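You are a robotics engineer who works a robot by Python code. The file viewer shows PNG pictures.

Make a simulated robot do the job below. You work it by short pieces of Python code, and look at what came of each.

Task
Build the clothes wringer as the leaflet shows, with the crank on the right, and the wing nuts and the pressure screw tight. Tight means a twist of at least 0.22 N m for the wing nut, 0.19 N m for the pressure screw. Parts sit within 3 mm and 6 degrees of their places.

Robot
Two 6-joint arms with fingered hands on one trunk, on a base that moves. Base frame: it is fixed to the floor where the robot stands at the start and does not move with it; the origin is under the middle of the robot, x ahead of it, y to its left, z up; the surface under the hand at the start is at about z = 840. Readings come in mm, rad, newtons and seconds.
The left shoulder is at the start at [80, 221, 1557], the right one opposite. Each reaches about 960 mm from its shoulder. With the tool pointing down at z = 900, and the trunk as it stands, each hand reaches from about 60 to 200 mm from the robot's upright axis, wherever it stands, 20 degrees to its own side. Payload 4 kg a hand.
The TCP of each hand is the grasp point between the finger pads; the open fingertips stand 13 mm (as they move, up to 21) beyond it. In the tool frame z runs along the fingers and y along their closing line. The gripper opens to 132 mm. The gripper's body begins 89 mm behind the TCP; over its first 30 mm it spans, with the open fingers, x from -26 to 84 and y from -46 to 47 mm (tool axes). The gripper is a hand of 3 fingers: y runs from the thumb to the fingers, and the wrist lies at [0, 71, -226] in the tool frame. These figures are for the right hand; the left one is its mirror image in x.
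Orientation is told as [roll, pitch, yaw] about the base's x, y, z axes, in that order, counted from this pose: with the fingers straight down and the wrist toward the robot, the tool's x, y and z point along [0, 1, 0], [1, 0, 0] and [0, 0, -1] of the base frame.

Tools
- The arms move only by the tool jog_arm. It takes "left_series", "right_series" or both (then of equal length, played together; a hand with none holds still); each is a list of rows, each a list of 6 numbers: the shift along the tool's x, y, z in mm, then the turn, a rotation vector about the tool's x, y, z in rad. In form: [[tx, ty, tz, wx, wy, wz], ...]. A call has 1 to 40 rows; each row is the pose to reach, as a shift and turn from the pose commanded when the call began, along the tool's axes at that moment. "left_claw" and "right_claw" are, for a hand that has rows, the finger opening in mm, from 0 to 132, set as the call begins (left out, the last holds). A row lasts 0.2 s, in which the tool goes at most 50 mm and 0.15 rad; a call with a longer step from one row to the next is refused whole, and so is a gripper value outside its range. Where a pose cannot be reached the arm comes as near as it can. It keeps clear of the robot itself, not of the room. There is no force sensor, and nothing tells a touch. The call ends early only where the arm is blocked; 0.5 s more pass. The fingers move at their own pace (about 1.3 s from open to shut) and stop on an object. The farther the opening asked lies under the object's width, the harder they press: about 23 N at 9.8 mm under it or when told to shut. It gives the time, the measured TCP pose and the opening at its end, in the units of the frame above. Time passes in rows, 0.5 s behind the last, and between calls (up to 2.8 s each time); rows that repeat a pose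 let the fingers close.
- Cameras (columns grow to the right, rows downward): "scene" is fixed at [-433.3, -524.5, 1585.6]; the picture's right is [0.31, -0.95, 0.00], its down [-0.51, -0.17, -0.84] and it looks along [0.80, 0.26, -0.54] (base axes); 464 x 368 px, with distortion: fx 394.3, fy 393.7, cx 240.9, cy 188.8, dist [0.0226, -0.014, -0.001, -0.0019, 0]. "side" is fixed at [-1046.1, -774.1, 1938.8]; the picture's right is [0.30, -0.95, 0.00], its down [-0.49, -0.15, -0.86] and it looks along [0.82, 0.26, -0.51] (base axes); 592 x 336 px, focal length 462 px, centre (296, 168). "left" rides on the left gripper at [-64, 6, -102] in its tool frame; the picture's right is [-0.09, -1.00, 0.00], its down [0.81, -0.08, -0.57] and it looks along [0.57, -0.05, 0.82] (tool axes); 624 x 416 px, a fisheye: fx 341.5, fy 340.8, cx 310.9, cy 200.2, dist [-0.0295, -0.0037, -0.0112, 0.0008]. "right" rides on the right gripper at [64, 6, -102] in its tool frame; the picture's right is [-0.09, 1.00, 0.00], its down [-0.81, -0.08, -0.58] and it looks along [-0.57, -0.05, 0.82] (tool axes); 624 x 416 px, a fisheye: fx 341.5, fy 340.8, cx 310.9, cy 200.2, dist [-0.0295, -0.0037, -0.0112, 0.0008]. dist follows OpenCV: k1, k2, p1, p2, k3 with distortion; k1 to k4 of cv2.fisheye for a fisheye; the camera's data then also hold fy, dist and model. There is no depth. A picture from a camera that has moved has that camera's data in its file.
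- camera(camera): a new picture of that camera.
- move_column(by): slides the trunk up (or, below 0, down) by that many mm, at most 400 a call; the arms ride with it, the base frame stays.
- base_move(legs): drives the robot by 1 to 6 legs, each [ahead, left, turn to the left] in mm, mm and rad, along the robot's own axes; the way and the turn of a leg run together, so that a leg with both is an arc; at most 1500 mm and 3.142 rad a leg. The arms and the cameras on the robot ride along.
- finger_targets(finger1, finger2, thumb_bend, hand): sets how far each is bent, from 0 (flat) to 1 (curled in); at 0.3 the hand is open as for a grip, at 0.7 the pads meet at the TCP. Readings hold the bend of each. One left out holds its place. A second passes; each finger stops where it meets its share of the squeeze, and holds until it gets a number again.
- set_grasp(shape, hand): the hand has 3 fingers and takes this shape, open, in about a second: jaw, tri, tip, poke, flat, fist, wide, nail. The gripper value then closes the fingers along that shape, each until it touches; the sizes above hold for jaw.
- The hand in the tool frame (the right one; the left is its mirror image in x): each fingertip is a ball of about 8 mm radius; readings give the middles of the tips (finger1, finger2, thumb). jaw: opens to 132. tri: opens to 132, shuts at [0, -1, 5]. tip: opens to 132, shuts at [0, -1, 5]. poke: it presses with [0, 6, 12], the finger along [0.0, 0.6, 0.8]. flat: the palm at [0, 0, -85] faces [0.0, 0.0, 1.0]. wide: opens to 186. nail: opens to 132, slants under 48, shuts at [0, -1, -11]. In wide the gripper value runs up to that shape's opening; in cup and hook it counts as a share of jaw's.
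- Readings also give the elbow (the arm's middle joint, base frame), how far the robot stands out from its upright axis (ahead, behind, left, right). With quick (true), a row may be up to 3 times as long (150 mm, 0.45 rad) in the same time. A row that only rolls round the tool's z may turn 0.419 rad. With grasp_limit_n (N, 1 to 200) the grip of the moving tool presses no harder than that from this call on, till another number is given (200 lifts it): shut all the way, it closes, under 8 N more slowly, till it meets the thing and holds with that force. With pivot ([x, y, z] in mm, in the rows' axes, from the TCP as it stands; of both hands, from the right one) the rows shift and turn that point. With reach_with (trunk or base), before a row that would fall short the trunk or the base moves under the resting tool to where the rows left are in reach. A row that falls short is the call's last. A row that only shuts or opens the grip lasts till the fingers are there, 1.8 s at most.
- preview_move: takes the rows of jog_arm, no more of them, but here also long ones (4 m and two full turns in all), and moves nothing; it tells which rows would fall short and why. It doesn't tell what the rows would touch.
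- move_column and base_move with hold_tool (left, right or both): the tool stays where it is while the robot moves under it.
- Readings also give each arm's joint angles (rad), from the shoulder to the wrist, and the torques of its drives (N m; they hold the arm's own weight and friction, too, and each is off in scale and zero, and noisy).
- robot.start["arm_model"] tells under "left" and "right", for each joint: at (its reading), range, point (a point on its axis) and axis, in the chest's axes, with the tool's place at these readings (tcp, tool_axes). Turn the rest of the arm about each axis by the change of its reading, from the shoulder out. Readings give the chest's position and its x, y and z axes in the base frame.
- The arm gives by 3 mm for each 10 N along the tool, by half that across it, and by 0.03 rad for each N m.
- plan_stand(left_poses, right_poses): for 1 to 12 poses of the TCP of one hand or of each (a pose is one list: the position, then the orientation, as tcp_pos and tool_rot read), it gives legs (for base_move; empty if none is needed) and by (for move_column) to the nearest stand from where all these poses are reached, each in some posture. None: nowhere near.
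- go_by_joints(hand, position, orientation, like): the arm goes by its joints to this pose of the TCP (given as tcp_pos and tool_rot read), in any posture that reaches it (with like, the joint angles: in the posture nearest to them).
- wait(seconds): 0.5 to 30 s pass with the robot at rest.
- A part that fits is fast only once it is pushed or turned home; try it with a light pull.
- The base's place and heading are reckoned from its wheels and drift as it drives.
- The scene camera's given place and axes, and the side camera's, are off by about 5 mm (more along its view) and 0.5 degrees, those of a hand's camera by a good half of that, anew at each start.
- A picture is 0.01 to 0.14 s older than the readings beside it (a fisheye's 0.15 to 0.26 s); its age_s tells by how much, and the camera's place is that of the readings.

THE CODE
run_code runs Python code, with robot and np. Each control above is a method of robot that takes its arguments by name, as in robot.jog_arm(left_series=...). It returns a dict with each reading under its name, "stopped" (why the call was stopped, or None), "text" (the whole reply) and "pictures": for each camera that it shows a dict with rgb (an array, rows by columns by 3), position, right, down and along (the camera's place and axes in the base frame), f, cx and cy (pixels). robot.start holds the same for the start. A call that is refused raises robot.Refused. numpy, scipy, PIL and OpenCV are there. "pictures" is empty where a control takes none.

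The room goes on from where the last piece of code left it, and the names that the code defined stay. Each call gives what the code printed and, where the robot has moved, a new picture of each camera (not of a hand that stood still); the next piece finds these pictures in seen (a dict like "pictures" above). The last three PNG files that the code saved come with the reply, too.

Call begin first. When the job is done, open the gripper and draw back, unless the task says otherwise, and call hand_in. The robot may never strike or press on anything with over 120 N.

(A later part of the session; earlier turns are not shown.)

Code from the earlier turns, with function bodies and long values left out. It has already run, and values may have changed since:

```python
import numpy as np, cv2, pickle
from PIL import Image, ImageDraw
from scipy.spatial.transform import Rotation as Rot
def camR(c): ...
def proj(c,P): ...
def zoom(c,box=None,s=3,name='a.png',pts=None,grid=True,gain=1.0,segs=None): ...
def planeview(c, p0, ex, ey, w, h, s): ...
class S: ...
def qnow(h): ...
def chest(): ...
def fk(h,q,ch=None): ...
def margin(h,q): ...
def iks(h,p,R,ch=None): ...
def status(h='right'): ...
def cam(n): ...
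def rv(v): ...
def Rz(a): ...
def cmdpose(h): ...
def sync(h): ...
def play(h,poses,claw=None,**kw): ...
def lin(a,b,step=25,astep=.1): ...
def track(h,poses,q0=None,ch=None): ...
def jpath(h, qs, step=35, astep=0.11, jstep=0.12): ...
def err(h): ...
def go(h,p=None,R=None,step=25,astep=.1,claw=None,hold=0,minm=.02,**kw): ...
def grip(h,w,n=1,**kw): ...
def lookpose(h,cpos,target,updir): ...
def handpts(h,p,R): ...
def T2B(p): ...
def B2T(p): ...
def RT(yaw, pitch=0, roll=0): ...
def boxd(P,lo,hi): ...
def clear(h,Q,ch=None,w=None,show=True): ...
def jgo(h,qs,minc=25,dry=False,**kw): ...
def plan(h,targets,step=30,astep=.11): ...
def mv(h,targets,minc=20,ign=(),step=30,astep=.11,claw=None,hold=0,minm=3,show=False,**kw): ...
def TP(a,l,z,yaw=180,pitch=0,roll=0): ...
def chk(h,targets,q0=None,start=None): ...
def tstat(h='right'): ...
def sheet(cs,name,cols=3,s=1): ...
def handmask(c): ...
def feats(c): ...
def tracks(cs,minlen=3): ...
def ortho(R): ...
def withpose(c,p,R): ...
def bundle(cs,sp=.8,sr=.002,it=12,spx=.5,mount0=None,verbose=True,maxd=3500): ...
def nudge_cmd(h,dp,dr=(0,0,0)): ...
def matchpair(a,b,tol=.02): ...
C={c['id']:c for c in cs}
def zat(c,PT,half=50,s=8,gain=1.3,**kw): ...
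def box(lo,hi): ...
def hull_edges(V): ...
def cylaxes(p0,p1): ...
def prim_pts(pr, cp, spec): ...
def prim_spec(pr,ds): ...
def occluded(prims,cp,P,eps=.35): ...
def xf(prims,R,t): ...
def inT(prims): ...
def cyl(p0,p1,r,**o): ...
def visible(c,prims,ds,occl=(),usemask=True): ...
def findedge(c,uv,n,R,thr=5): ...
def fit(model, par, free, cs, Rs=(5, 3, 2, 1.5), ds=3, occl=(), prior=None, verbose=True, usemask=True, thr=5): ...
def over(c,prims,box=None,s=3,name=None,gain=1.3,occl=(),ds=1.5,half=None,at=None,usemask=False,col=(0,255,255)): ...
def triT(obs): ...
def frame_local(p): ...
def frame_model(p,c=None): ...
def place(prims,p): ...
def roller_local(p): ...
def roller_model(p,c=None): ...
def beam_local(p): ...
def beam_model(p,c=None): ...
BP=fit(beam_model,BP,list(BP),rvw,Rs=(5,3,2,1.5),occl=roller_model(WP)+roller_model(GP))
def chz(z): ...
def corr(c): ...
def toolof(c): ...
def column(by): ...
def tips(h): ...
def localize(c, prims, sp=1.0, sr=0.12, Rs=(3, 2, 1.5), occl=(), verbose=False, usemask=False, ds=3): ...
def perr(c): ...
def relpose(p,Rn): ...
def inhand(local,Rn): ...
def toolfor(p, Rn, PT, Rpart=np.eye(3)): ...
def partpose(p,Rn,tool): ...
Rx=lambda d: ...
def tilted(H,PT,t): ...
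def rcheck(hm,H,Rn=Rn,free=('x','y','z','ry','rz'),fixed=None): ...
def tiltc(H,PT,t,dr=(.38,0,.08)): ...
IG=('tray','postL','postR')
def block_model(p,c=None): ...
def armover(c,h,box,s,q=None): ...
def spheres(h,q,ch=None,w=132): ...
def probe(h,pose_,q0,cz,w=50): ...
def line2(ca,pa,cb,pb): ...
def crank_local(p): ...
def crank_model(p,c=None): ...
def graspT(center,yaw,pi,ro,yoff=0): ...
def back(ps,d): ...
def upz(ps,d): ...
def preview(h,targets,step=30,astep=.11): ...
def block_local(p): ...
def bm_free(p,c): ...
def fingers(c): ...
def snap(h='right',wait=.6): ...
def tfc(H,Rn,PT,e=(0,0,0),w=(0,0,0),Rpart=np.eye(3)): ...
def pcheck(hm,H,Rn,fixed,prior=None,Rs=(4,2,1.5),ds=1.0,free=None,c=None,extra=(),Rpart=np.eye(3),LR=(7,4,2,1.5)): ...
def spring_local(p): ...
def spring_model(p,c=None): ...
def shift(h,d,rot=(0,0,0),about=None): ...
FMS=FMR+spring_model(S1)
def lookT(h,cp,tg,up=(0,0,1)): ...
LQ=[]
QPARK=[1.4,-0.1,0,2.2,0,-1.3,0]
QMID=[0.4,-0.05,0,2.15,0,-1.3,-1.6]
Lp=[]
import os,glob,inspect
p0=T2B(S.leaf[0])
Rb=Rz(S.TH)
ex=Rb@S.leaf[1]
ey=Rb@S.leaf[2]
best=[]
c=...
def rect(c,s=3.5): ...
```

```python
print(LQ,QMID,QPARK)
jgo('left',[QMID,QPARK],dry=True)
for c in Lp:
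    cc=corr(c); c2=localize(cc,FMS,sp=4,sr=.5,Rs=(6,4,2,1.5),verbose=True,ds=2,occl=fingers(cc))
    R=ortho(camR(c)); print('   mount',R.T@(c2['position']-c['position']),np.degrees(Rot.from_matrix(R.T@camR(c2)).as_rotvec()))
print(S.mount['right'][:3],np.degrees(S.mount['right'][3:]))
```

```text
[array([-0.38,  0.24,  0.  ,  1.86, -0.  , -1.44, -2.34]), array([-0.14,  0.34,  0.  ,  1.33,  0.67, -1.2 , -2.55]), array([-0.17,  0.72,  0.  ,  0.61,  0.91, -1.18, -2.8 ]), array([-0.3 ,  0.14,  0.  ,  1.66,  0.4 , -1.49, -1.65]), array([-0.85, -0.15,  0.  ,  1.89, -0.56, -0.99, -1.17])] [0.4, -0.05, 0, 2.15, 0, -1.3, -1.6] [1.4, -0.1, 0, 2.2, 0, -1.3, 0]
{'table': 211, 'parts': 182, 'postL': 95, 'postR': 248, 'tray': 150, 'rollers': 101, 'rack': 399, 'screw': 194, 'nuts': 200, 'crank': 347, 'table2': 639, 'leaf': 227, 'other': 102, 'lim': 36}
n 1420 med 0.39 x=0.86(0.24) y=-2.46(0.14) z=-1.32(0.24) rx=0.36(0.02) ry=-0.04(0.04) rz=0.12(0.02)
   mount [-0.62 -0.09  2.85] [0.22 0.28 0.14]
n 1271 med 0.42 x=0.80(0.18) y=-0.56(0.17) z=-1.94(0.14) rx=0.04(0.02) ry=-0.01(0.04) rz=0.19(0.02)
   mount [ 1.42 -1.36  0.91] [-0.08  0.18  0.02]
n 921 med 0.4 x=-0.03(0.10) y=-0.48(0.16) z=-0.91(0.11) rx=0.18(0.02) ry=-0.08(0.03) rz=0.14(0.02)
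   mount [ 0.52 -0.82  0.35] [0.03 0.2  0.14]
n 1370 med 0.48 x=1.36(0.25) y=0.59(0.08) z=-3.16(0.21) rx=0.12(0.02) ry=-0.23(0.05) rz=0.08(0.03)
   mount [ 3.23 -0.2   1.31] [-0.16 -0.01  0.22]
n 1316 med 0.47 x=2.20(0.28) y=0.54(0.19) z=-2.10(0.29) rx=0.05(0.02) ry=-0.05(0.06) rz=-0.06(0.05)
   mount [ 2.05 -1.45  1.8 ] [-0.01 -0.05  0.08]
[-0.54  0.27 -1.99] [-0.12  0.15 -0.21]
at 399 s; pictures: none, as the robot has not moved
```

```python
S.mount['left']=np.r_[1.3,-.8,1.4,np.radians([0,.12,.12])]
jgo('left',[QMID,QPARK]); tstat('left')
bc=np.array([BP['a'],BP['l'],BP['z']-9])
g=graspT(bc,180,0,0)
S.obs['parts']
q0=qnow('right')
for cz in (1583,1480,1430,1380,1330,1300):
    probe('right',g,[1.0,.6,0,1,0,-1.4,-1.9],cz,80); probe('right',upz(g,90),[1.0,.6,0,1,0,-1.4,-1.9],cz,80)
chk('right',[TP(-100,20,1170,170),TP(-150,200,1200,170),TP(-120,400,1210,178)])
```

```text
{'table': 211, 'parts': 182, 'postL': 95, 'postR': 248, 'tray': 150, 'rollers': 101, 'rack': 399, 'screw': 194, 'nuts': 200, 'crank': 347, 'table2': 639, 'leaf': 227, 'other': 102, 'lim': 36}
left t=408 T [-764.36  823.06 1261.  ] err [-0.22 -0.39  0.28] [-0.05  0.15  0.05] w 132.1 q [ 1.42 -0.11  0.    2.21  0.01 -1.3  -0.02] tau [-0.15  6.45  1.23  9.33 -0.12  0.55 -0.02]
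[-102.74  444.79  865.97] 1583 [-0.67  0.88  0.    0.03 -0.78 -0.72 -1.57] NO {'parts': 7, 'lim': 0}
[-102.74  444.79  955.97] 1583 [-0.67  0.79  0.    0.43 -0.71 -0.98 -1.74] NO {'lim': 40}
[-102.74  444.79  865.97] 1480 [-0.67  0.73  0.    0.59 -0.67 -1.05 -1.81] NO {'table': 22, 'parts': -17}
[-102.74  444.79  955.97] 1480 [-0.67  0.72  0.    0.83 -0.64 -1.25 -1.95]  {}
[-102.74  444.79  865.97] 1430 [-0.67  0.77  0.    0.63 -0.68 -1.13 -1.85]  {'table': 12, 'parts': -27}
[-102.74  444.79  955.97] 1430 [-0.67  0.71  0.    0.99 -0.62 -1.37 -2.04]  {}
[-102.74  444.79  865.97] 1380 [-0.67  0.72  0.    0.87 -0.63 -1.28 -1.97]  {'table': 12, 'parts': -27}
[-102.74  444.79  955.97] 1380 [-0.67  0.73  0.    1.11 -0.6  -1.48 -2.12]  {}
[-102.74  444.79  865.97] 1330 [-0.67  0.72  0.    1.02 -0.61 -1.4  -2.06]  {'table': 12, 'parts': -27}
[-102.74  444.79  955.97] 1330 [-0.67  0.77  0.    1.19 -0.6  -1.58 -2.19]  {'lim': 42}
[-102.74  444.79  865.97] 1300 [-0.67  0.73  0.    1.09 -0.61 -1.46 -2.1 ]  {'table': 12, 'parts': -27}
[-102.74  444.79  955.97] 1300 [-0.67  0.8   0.    1.23 -0.6  -1.64 -2.22]  {'lim': 37}
[-100.   20. 1170.] [-0.02 -0.01  0.    2.26 -0.37 -1.64 -2.69] lim 20 rollers 72
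[-150.  200. 1200.] [-0.5   0.21  0.    2.08 -0.63 -1.86 -2.38] lim 14 postL 79
[-120.  400. 1210.] [-0.66  0.64  0.    1.43 -0.62 -1.68 -2.23] lim 15 postL 119
at 408 s; pictures: scene, left, side
```

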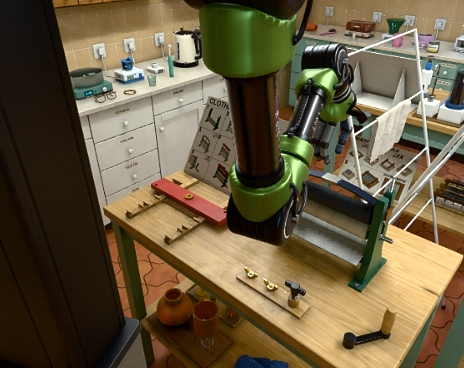

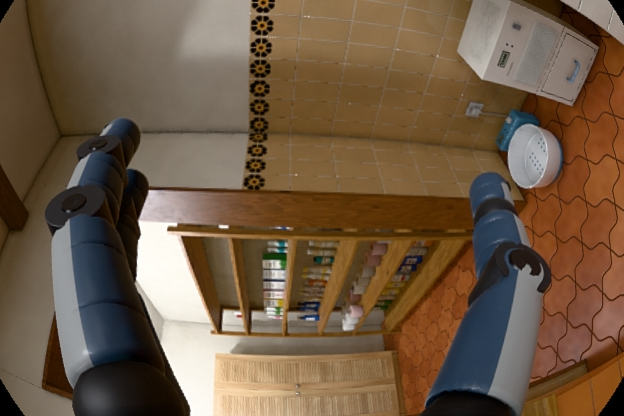

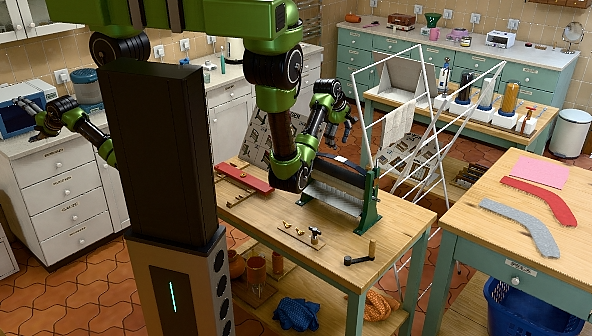

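```python
mv('right',[TP(-100,20,1170,170),TP(-150,200,1200,170),TP(-120,400,1210,178)],claw=85,show=True)
column(-200)
mv('right',[TP(BP['a'],BP['l'],940,180)],show=True)
c=corr(snap()); e,w=perr(c); tstat()
B1=fit(beam_model,BP,['a','l','yaw'],[c],occl=fingers(c),usemask=False)
over(c,beam_model(B1),s=3,name='a.png',occl=fingers(c))
```

```text
{'table': 309, 'parts': 309, 'postL': 67, 'postR': 130, 'tray': 225, 'rollers': 72, 'rack': 252, 'screw': 261, 'nuts': 290, 'crank': 324, 'table2': 517, 'leaf': 255, 'other': 203, 'lim': 14}
chest [-79.6, -165.7, 1388.3]
{'table': 87, 'parts': 47, 'postL': 186, 'postR': 327, 'tray': 249, 'rollers': 187, 'rack': 371, 'screw': 203, 'nuts': 186, 'crank': 373, 'table2': 716, 'leaf': 105, 'other': 203, 'lim': 40}
tool T [-101.48  444.04  938.66] minus cmd [ 1.26 -0.75 -1.34] [ 0.01 -0.08 -0.34]
right t=418 T [-101.58  445.66  939.3 ] err [ 1.16  0.86 -0.7 ] [-0.   -0.11 -0.19] w 84.8 q [-0.67  0.7   0.    1.09 -0.61 -1.45 -2.09] tau [ 1.86 22.4   2.33 10.17 -0.15  0.51 -0.09]
n 141 med 0.24 a=-102.93(0.04) l=444.13(0.06) yaw=-0.15(0.04)
at 418 s; pictures: scene, right, left, side, a.png
```

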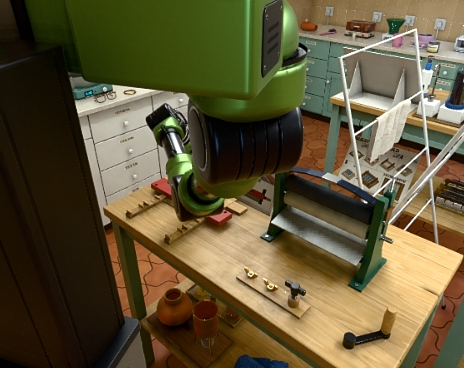

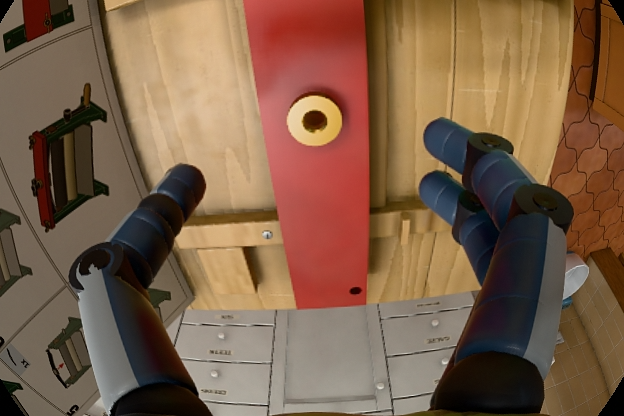

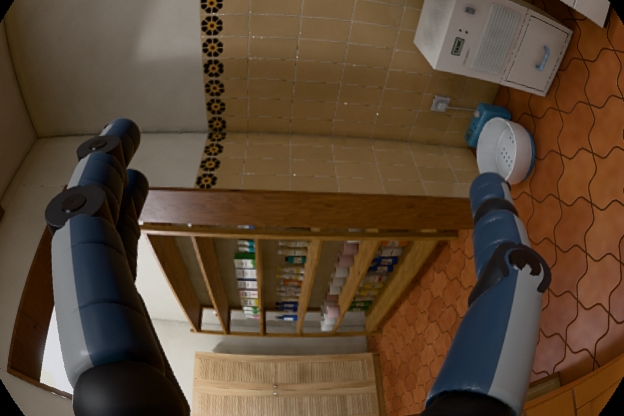

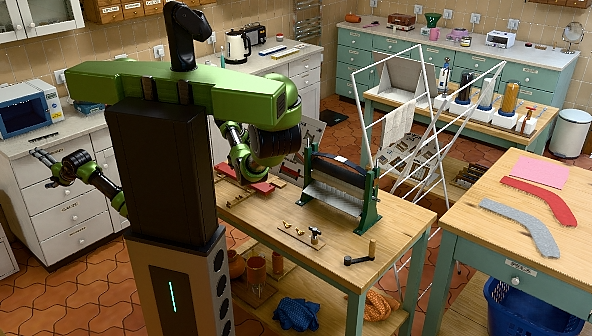

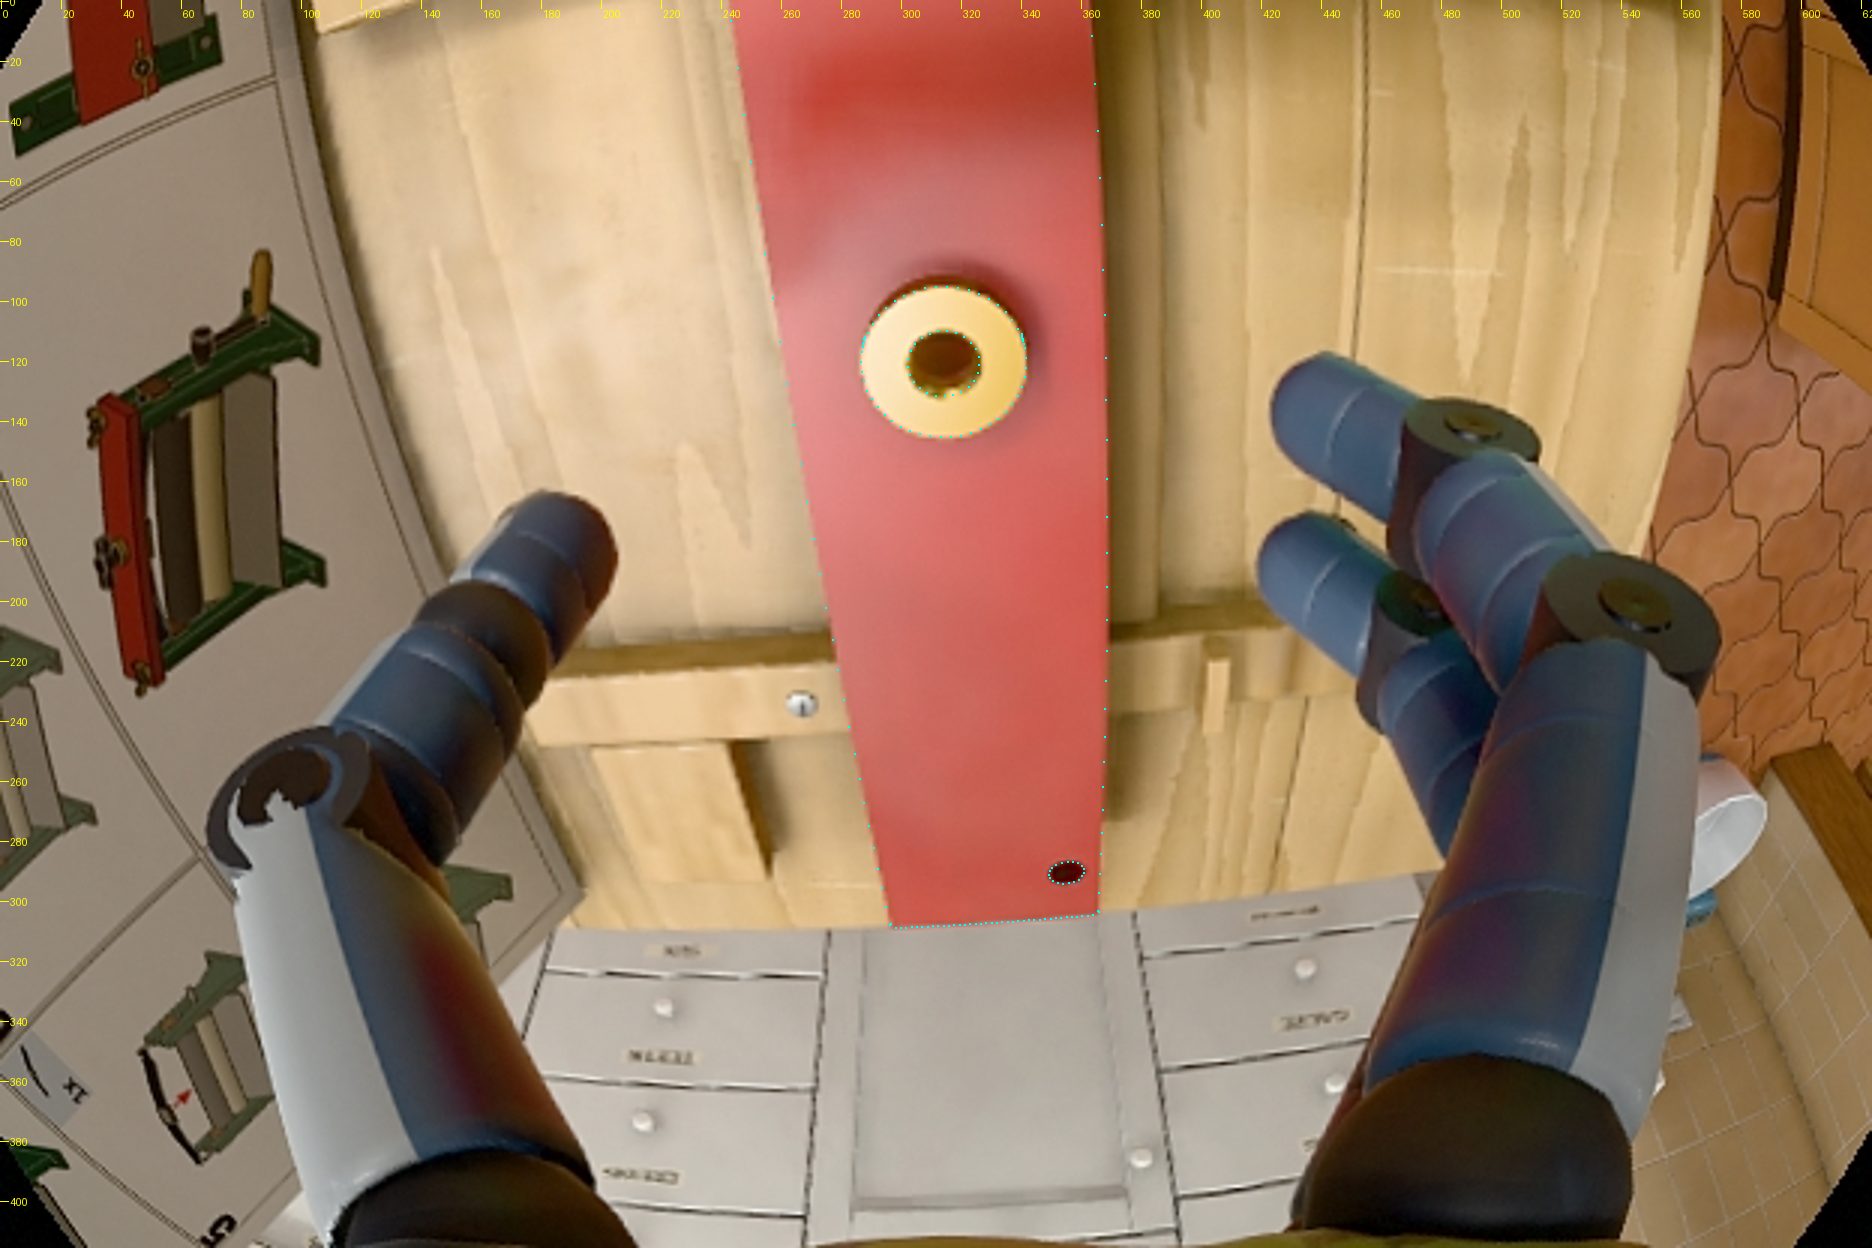

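```python
g=graspT([B1['a']-e[0],B1['l']-e[1],861.3-e[2]],180+B1['yaw']-w[2],0,0)
mv('right',[upz(g,25)],claw=78,ign=('parts',),show=True)
mv('right',[g],ign=('parts','table'),step=8,show=True)
c=corr(snap()); e,w=perr(c); tstat(); print(tips('right'))
B2=fit(beam_model,B1,['a','l','yaw'],[c],occl=fingers(c),usemask=False)
over(c,beam_model(B2),s=2,name='a.png',occl=fingers(c))
```

```text
{'table': 38, 'parts': -1, 'postL': 209, 'postR': 333, 'tray': 231, 'rollers': 209, 'rack': 379, 'screw': 220, 'nuts': 199, 'crank': 390, 'table2': 726, 'leaf': 82, 'other': 204, 'lim': 62}
{'table': 13, 'parts': -26, 'postL': 209, 'postR': 333, 'tray': 224, 'rollers': 209, 'rack': 381, 'screw': 221, 'nuts': 199, 'crank': 390, 'table2': 727, 'leaf': 71, 'other': 205, 'lim': 69}
tool T [-102.19  444.54  866.3 ] minus cmd [ 2.01 -0.34 -0.64] [-0.22 -0.02 -0.02]
right t=420 T [-101.17  445.72  866.2 ] err [ 3.02  0.84 -0.74] [-0.11  0.06 -0.1 ] w 78.4 q [-0.68  0.7   0.    0.88 -0.64 -1.27 -1.97] tau [ 1.98 22.48  2.37  9.63 -0.19  0.45 -0.11]
[[-148.45  433.24  861.17]
 [-148.69  458.14  861.82]
 [ -53.77  444.99  862.55]]
n 140 med 0.31 a=-102.77(0.03) l=444.87(0.05) yaw=-0.07(0.03)
at 420 s; pictures: scene, right, side, a.png
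```

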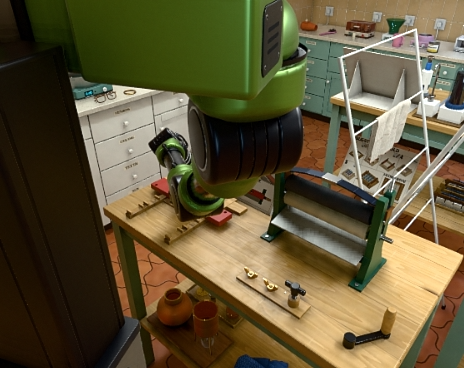

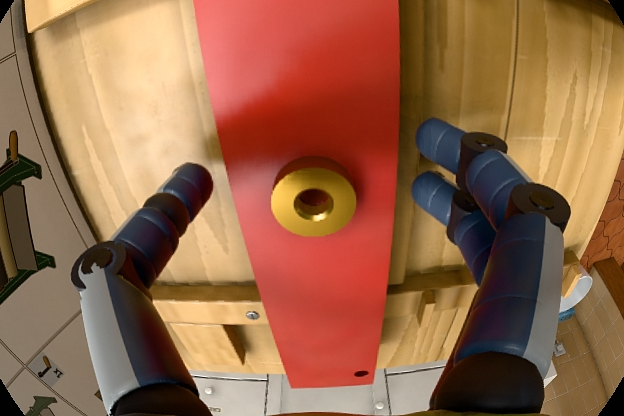

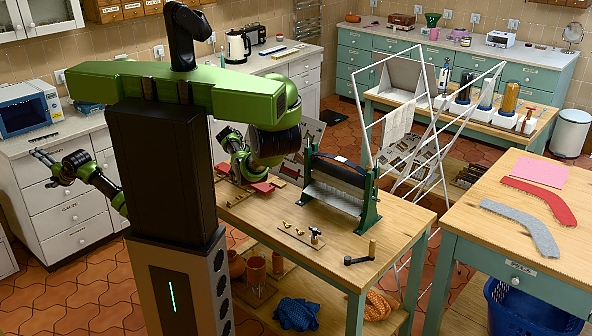

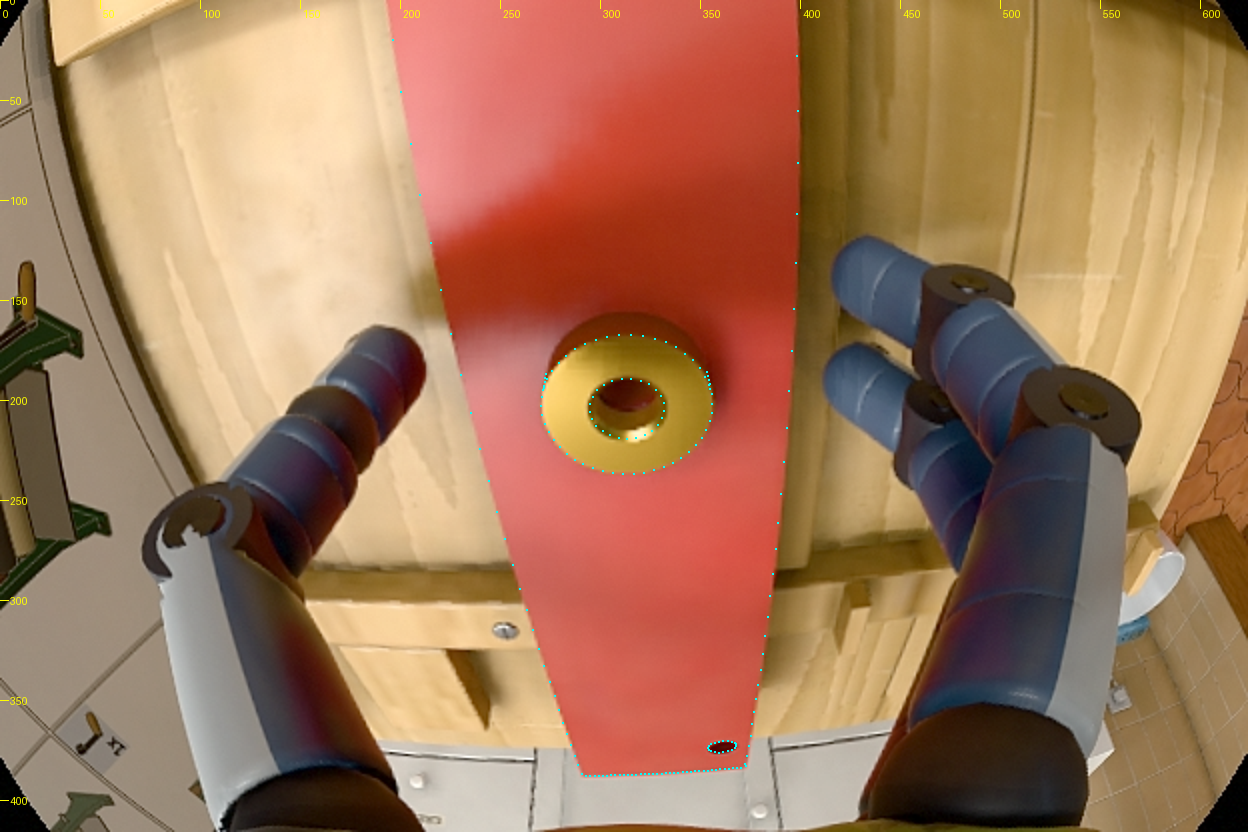

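```python
mv('right',[shift('right',[-.8,0,-.4])],ign=('parts','table'))
grip('right',62,2,grasp_limit_n=200); grip('right',40,3)
mv('right',[shift('right',[0,0,25])],ign=('parts','table'),step=6)
c=corr(snap()); tstat(); print(S.r['right_fingertips'])
Rn=np.array([[0,-1,0],[-1,0,0],[0,0,-1.]])
hm=inhand(beam_local(BP),Rn)
H=dict(x=0,y=0,z=-4.5,rx=0,ry=0,rz=0)
H=fit(hm,H,list(H),[c],Rs=(8,4,2,1.5),ds=1.5,occl=fingers(c),usemask=False)
over(c,hm(H,c),s=2,name='a.png',occl=fingers(c))
```

```text
width 61.3 bend [0.52, 0.52, 0.51]
width 52.3 bend [0.54, 0.54, 0.54]
right t=426 T [-104.83  445.12  890.  ] err [ 0.16  0.24 -1.54] [-0.11  0.06 -0.1 ] w 52.3 q [-0.68  0.69  0.    0.97 -0.62 -1.34 -2.01] tau [ 1.95 25.01  2.47 10.7  -0.41  0.68 -0.07]
[[12.3, 35.1, 5.0], [-12.1, 35.0, 4.5], [-0.2, -34.5, 3.0]]
n 195 med 0.2 x=0.67(0.09) y=0.54(0.03) z=-6.37(0.11) rx=0.46(0.13) ry=-0.36(0.04) rz=0.20(0.03)
at 426 s; pictures: scene, right, side, a.png
```

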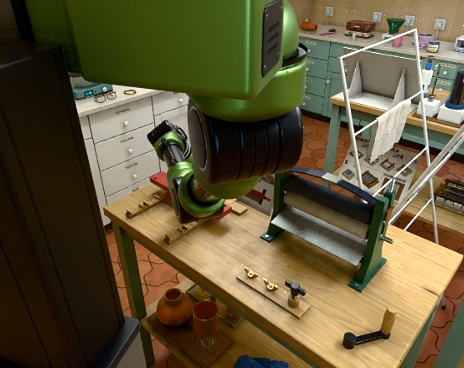

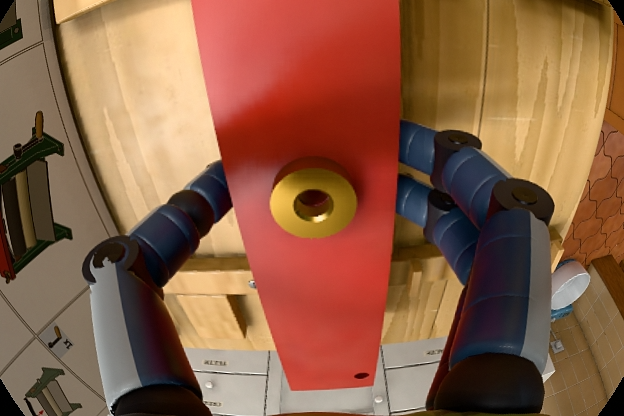

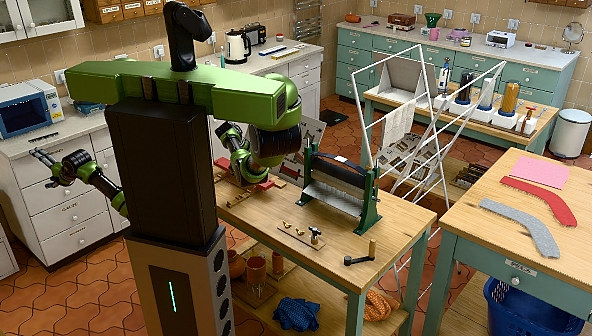

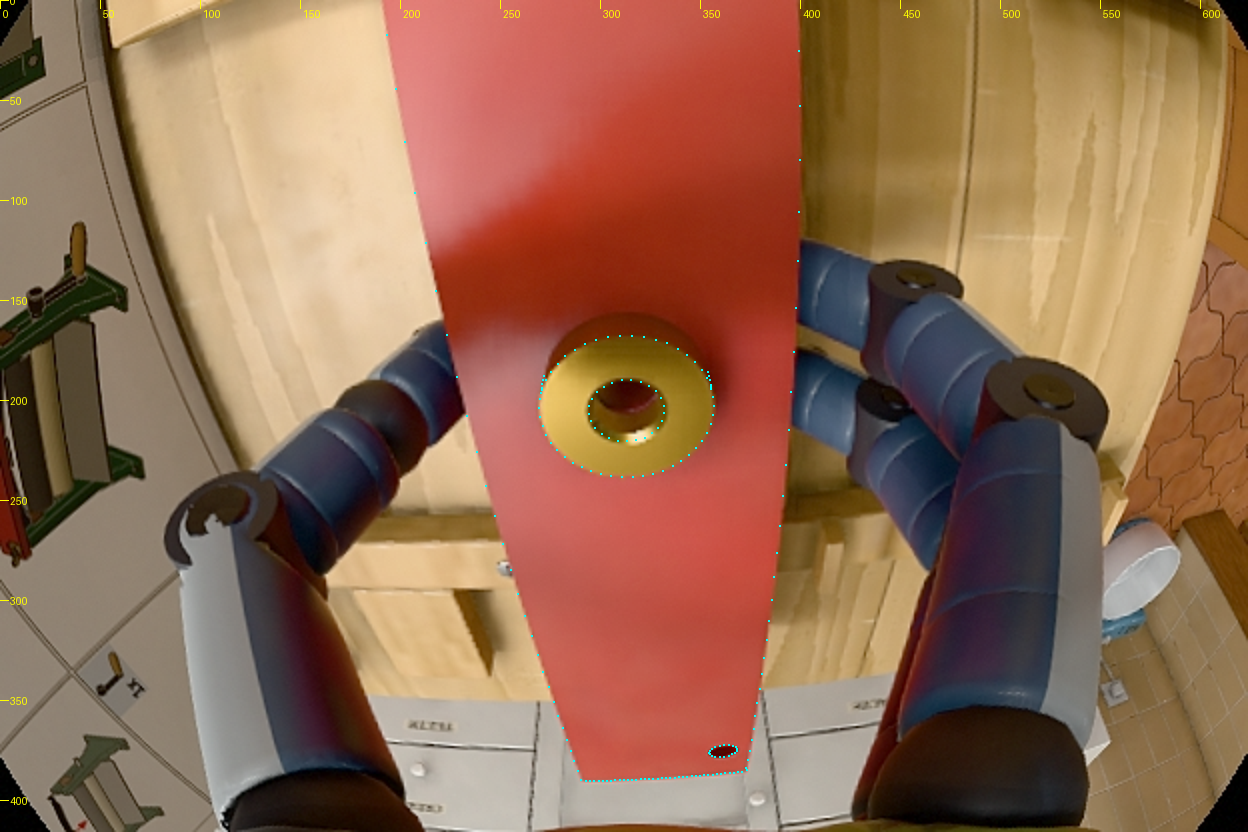

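```python
mv('right',[TP(-120,430,960,179)],ign=('parts',),step=20)
column(195)
mv('right',[TP(-120,400,1190,178),TP(-150,200,1195,174),TP(-100,20,1175,173),TP(-40,0,1165,178)],step=22,astep=.07,show=True)
c,H,P,Rp=pcheck(hm,H,Rn,FMS)
over(c,hm(H,c)+FMS,s=3,name='a.png',occl=fingers(c))
```

```text
chest [-79.4, -164.9, 1578.0]
{'table': 303, 'parts': 273, 'postL': 75, 'postR': 126, 'tray': 226, 'rollers': 73, 'rack': 252, 'screw': 262, 'nuts': 298, 'crank': 318, 'table2': 520, 'leaf': 239, 'other': 200, 'lim': 10}
n 223 med 0.2 x=0.79(0.08) y=0.28(0.02) z=-6.37(0.10) rx=0.44(0.13) ry=-0.37(0.03) rz=0.21(0.03)
n 27 med 0.47 x=0.19(0.18) y=0.37(0.22) z=0.51(0.21) rx=0.04(0.03) ry=-0.02(0.03) rz=-0.00(0.03)
tool T [ -40.49   -1.77 1163.29] minus cmd [-0.49 -1.77 -1.71] [-0.15 -0.08 -0.27]
part [ -40.81   -2.53 1169.66] rot deg [ 0.21 -0.53 -2.48]
right t=437 T [ -40.25   -1.44 1163.4 ] err [-0.25 -1.44 -1.6 ] [-0.18 -0.11 -0.2 ] w 52.5 q [ 0.13  0.09  0.    2.15 -0.21 -1.56 -2.89] tau [ 1.77 11.9   2.2  10.17  0.12  1.16 -0.09]
at 437 s; pictures: scene, right, left, side, a.png
```

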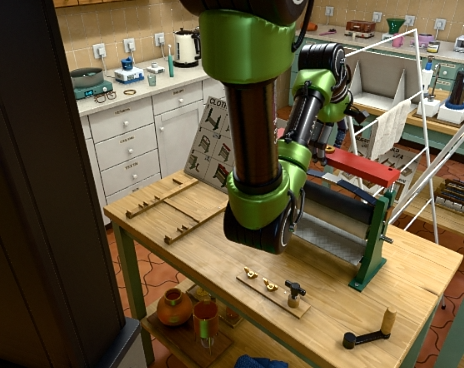

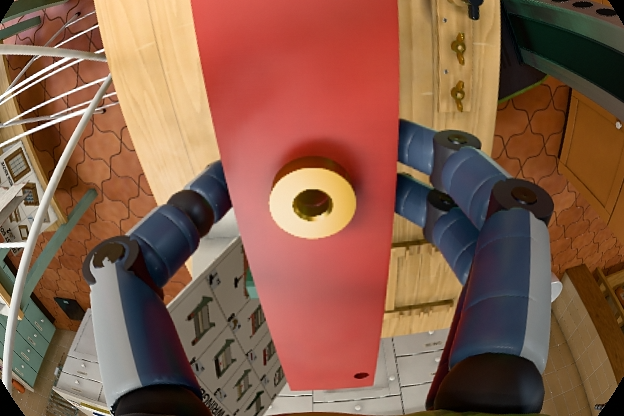

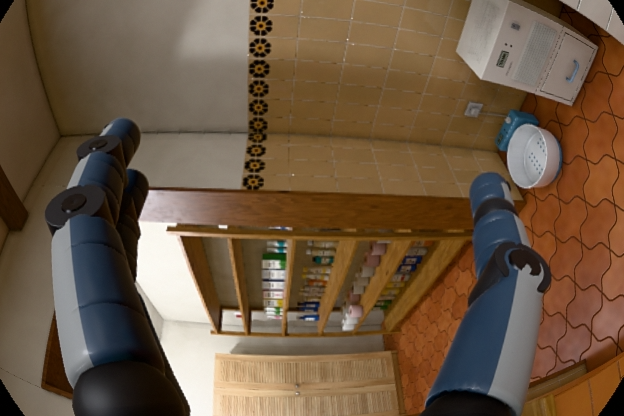

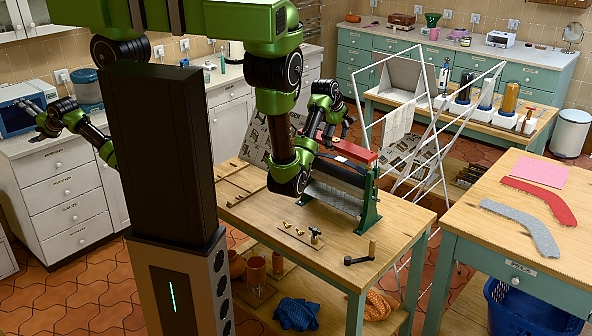

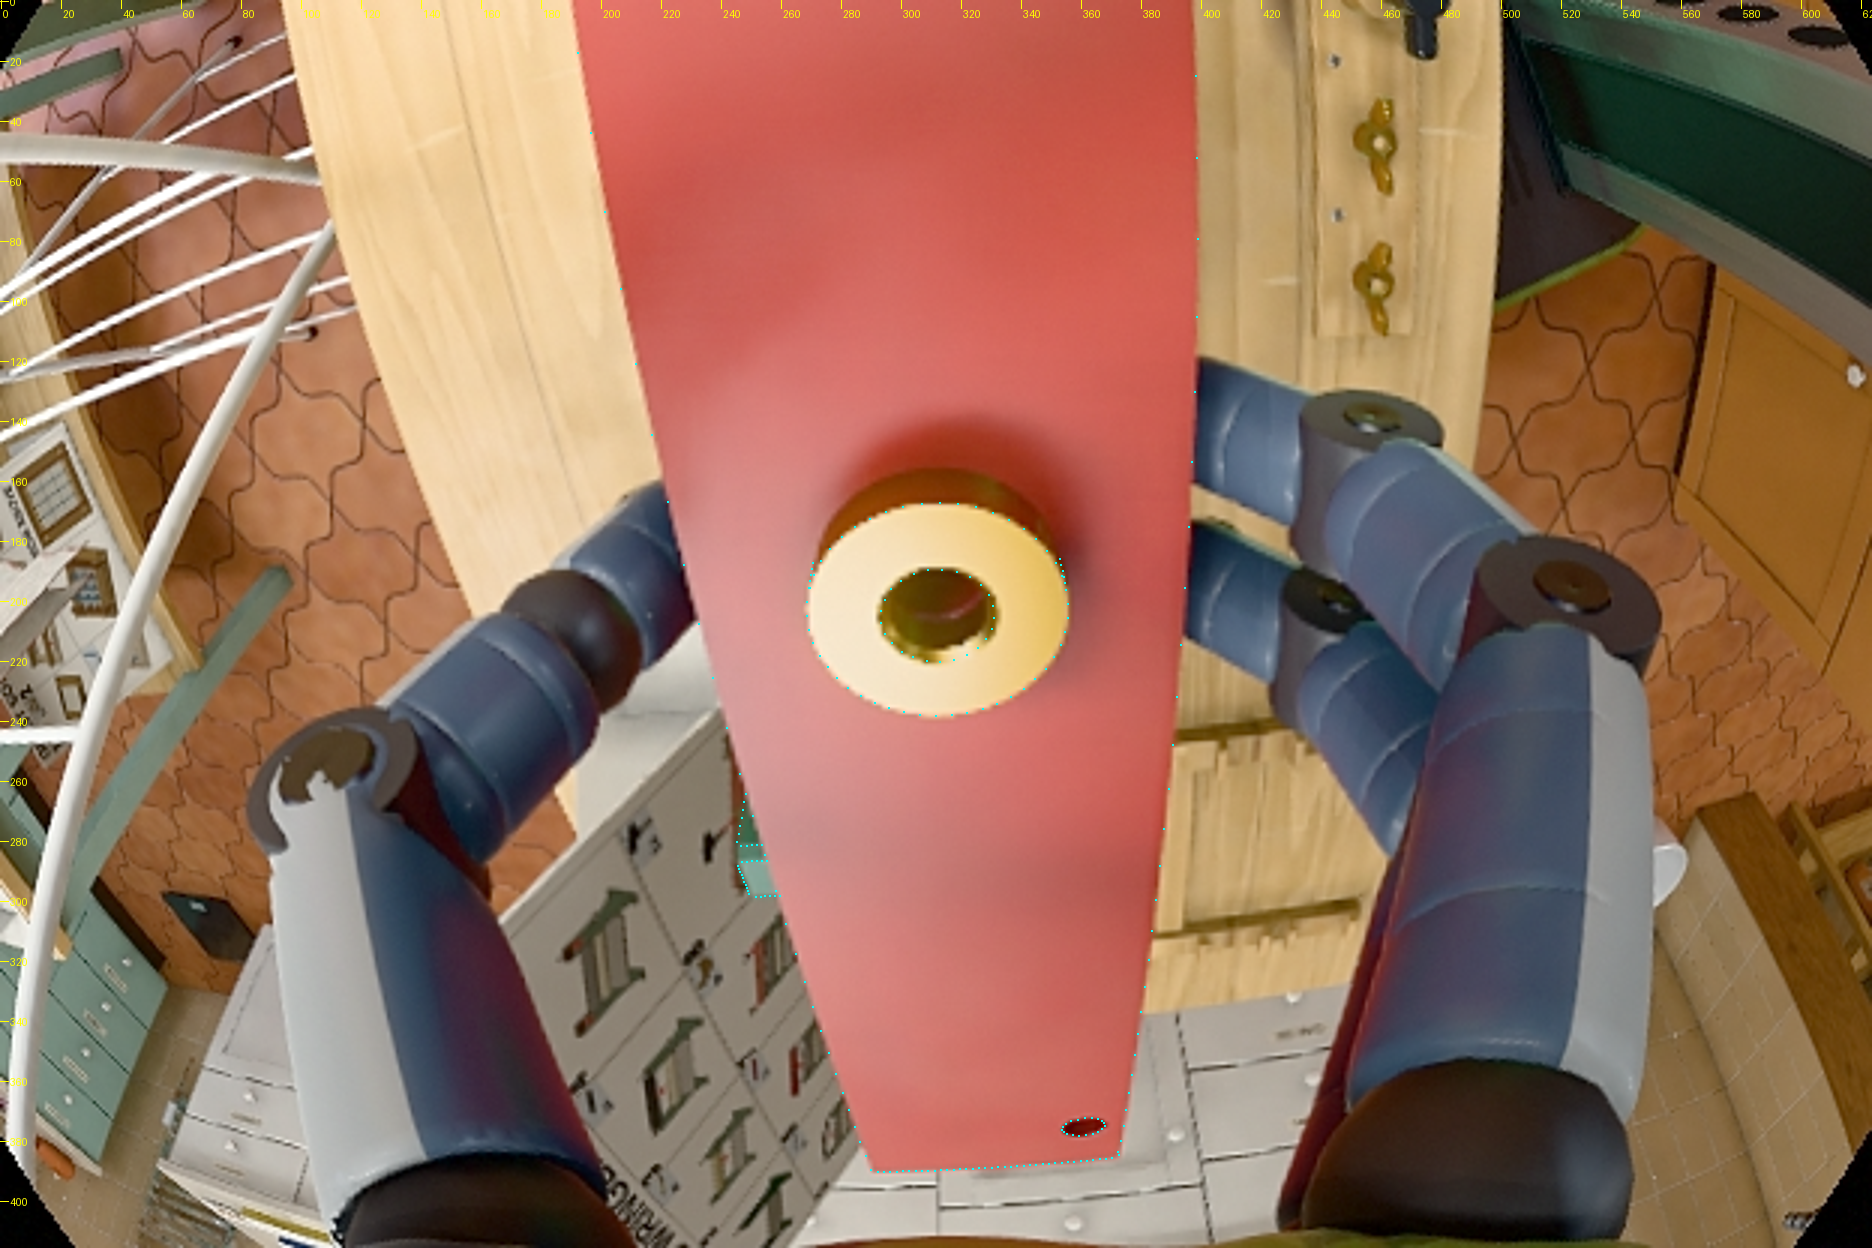

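```python
e=np.array([-.6,-1.2,-1.8]); w=np.array([-.15,-.08,-.25])
mv('right',[tfc(H,Rn,[0,0,1154.5],e,w)],step=12,astep=.03,minm=1,ign=IG+('rollers',),show=True)
S.obs['beamheld']=([-30,-166,1088],[30,166,1165])
jgo('left',[QMID,LQ[4]],dry=True)
for i in (3,0,1,2): print(i); clear('left',[LQ[i]])
jgo('left',[QMID,LQ[4]])
cl=corr(snap('left')); cr=corr(snap('right')); tstat()
zoom(cl,None,3,'a.png',gain=1.2)
```

```text
{'table': 297, 'parts': 364, 'postL': 113, 'postR': 116, 'tray': 211, 'rollers': 58, 'rack': 211, 'screw': 255, 'nuts': 292, 'crank': 308, 'table2': 496, 'leaf': 228, 'other': 301, 'lim': 6}
{'table': 201, 'parts': 176, 'postL': 95, 'postR': 239, 'tray': 134, 'rollers': 101, 'rack': 398, 'screw': 170, 'nuts': 186, 'crank': 321, 'table2': 628, 'beamheld': 98, 'leaf': 223, 'other': 99, 'lim': 35}
3
{'table': 181, 'parts': 150, 'postL': 105, 'postR': 300, 'tray': 137, 'rollers': 110, 'rack': 407, 'screw': 284, 'nuts': 204, 'crank': 443, 'table2': 692, 'beamheld': 114, 'leaf': 215, 'other': 133, 'lim': 51}
0
{'table': 284, 'parts': 244, 'postL': 131, 'postR': 354, 'tray': 252, 'rollers': 140, 'rack': 343, 'screw': 341, 'nuts': 295, 'crank': 498, 'table2': 744, 'beamheld': 120, 'leaf': 205, 'other': 184, 'lim': 56}
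1
{'table': 199, 'parts': 159, 'postL': 122, 'postR': 375, 'tray': 189, 'rollers': 124, 'rack': 310, 'screw': 339, 'nuts': 272, 'crank': 513, 'table2': 713, 'beamheld': 117, 'leaf': 133, 'other': 214, 'lim': 44}
2
{'table': 192, 'parts': 158, 'postL': 80, 'postR': 357, 'tray': 152, 'rollers': 79, 'rack': 245, 'screw': 352, 'nuts': 294, 'crank': 514, 'table2': 655, 'beamheld': 72, 'leaf': 78, 'other': 197, 'lim': 19}
{'table': 201, 'parts': 176, 'postL': 95, 'postR': 239, 'tray': 134, 'rollers': 101, 'rack': 398, 'screw': 170, 'nuts': 186, 'crank': 321, 'table2': 628, 'beamheld': 98, 'leaf': 223, 'other': 99, 'lim': 35}
right t=449 T [   0.63    0.01 1145.8 ] err [-0.2  -1.94 -4.12] [ 0.05 -0.   -0.03] w 52.5 q [ 0.16  0.16  0.    2.   -0.15 -1.49 -2.94] tau [ 1.81 14.64  2.34 10.48  0.2   1.18 -0.09]
at 449 s; pictures: scene, right, left, side, a.png
```

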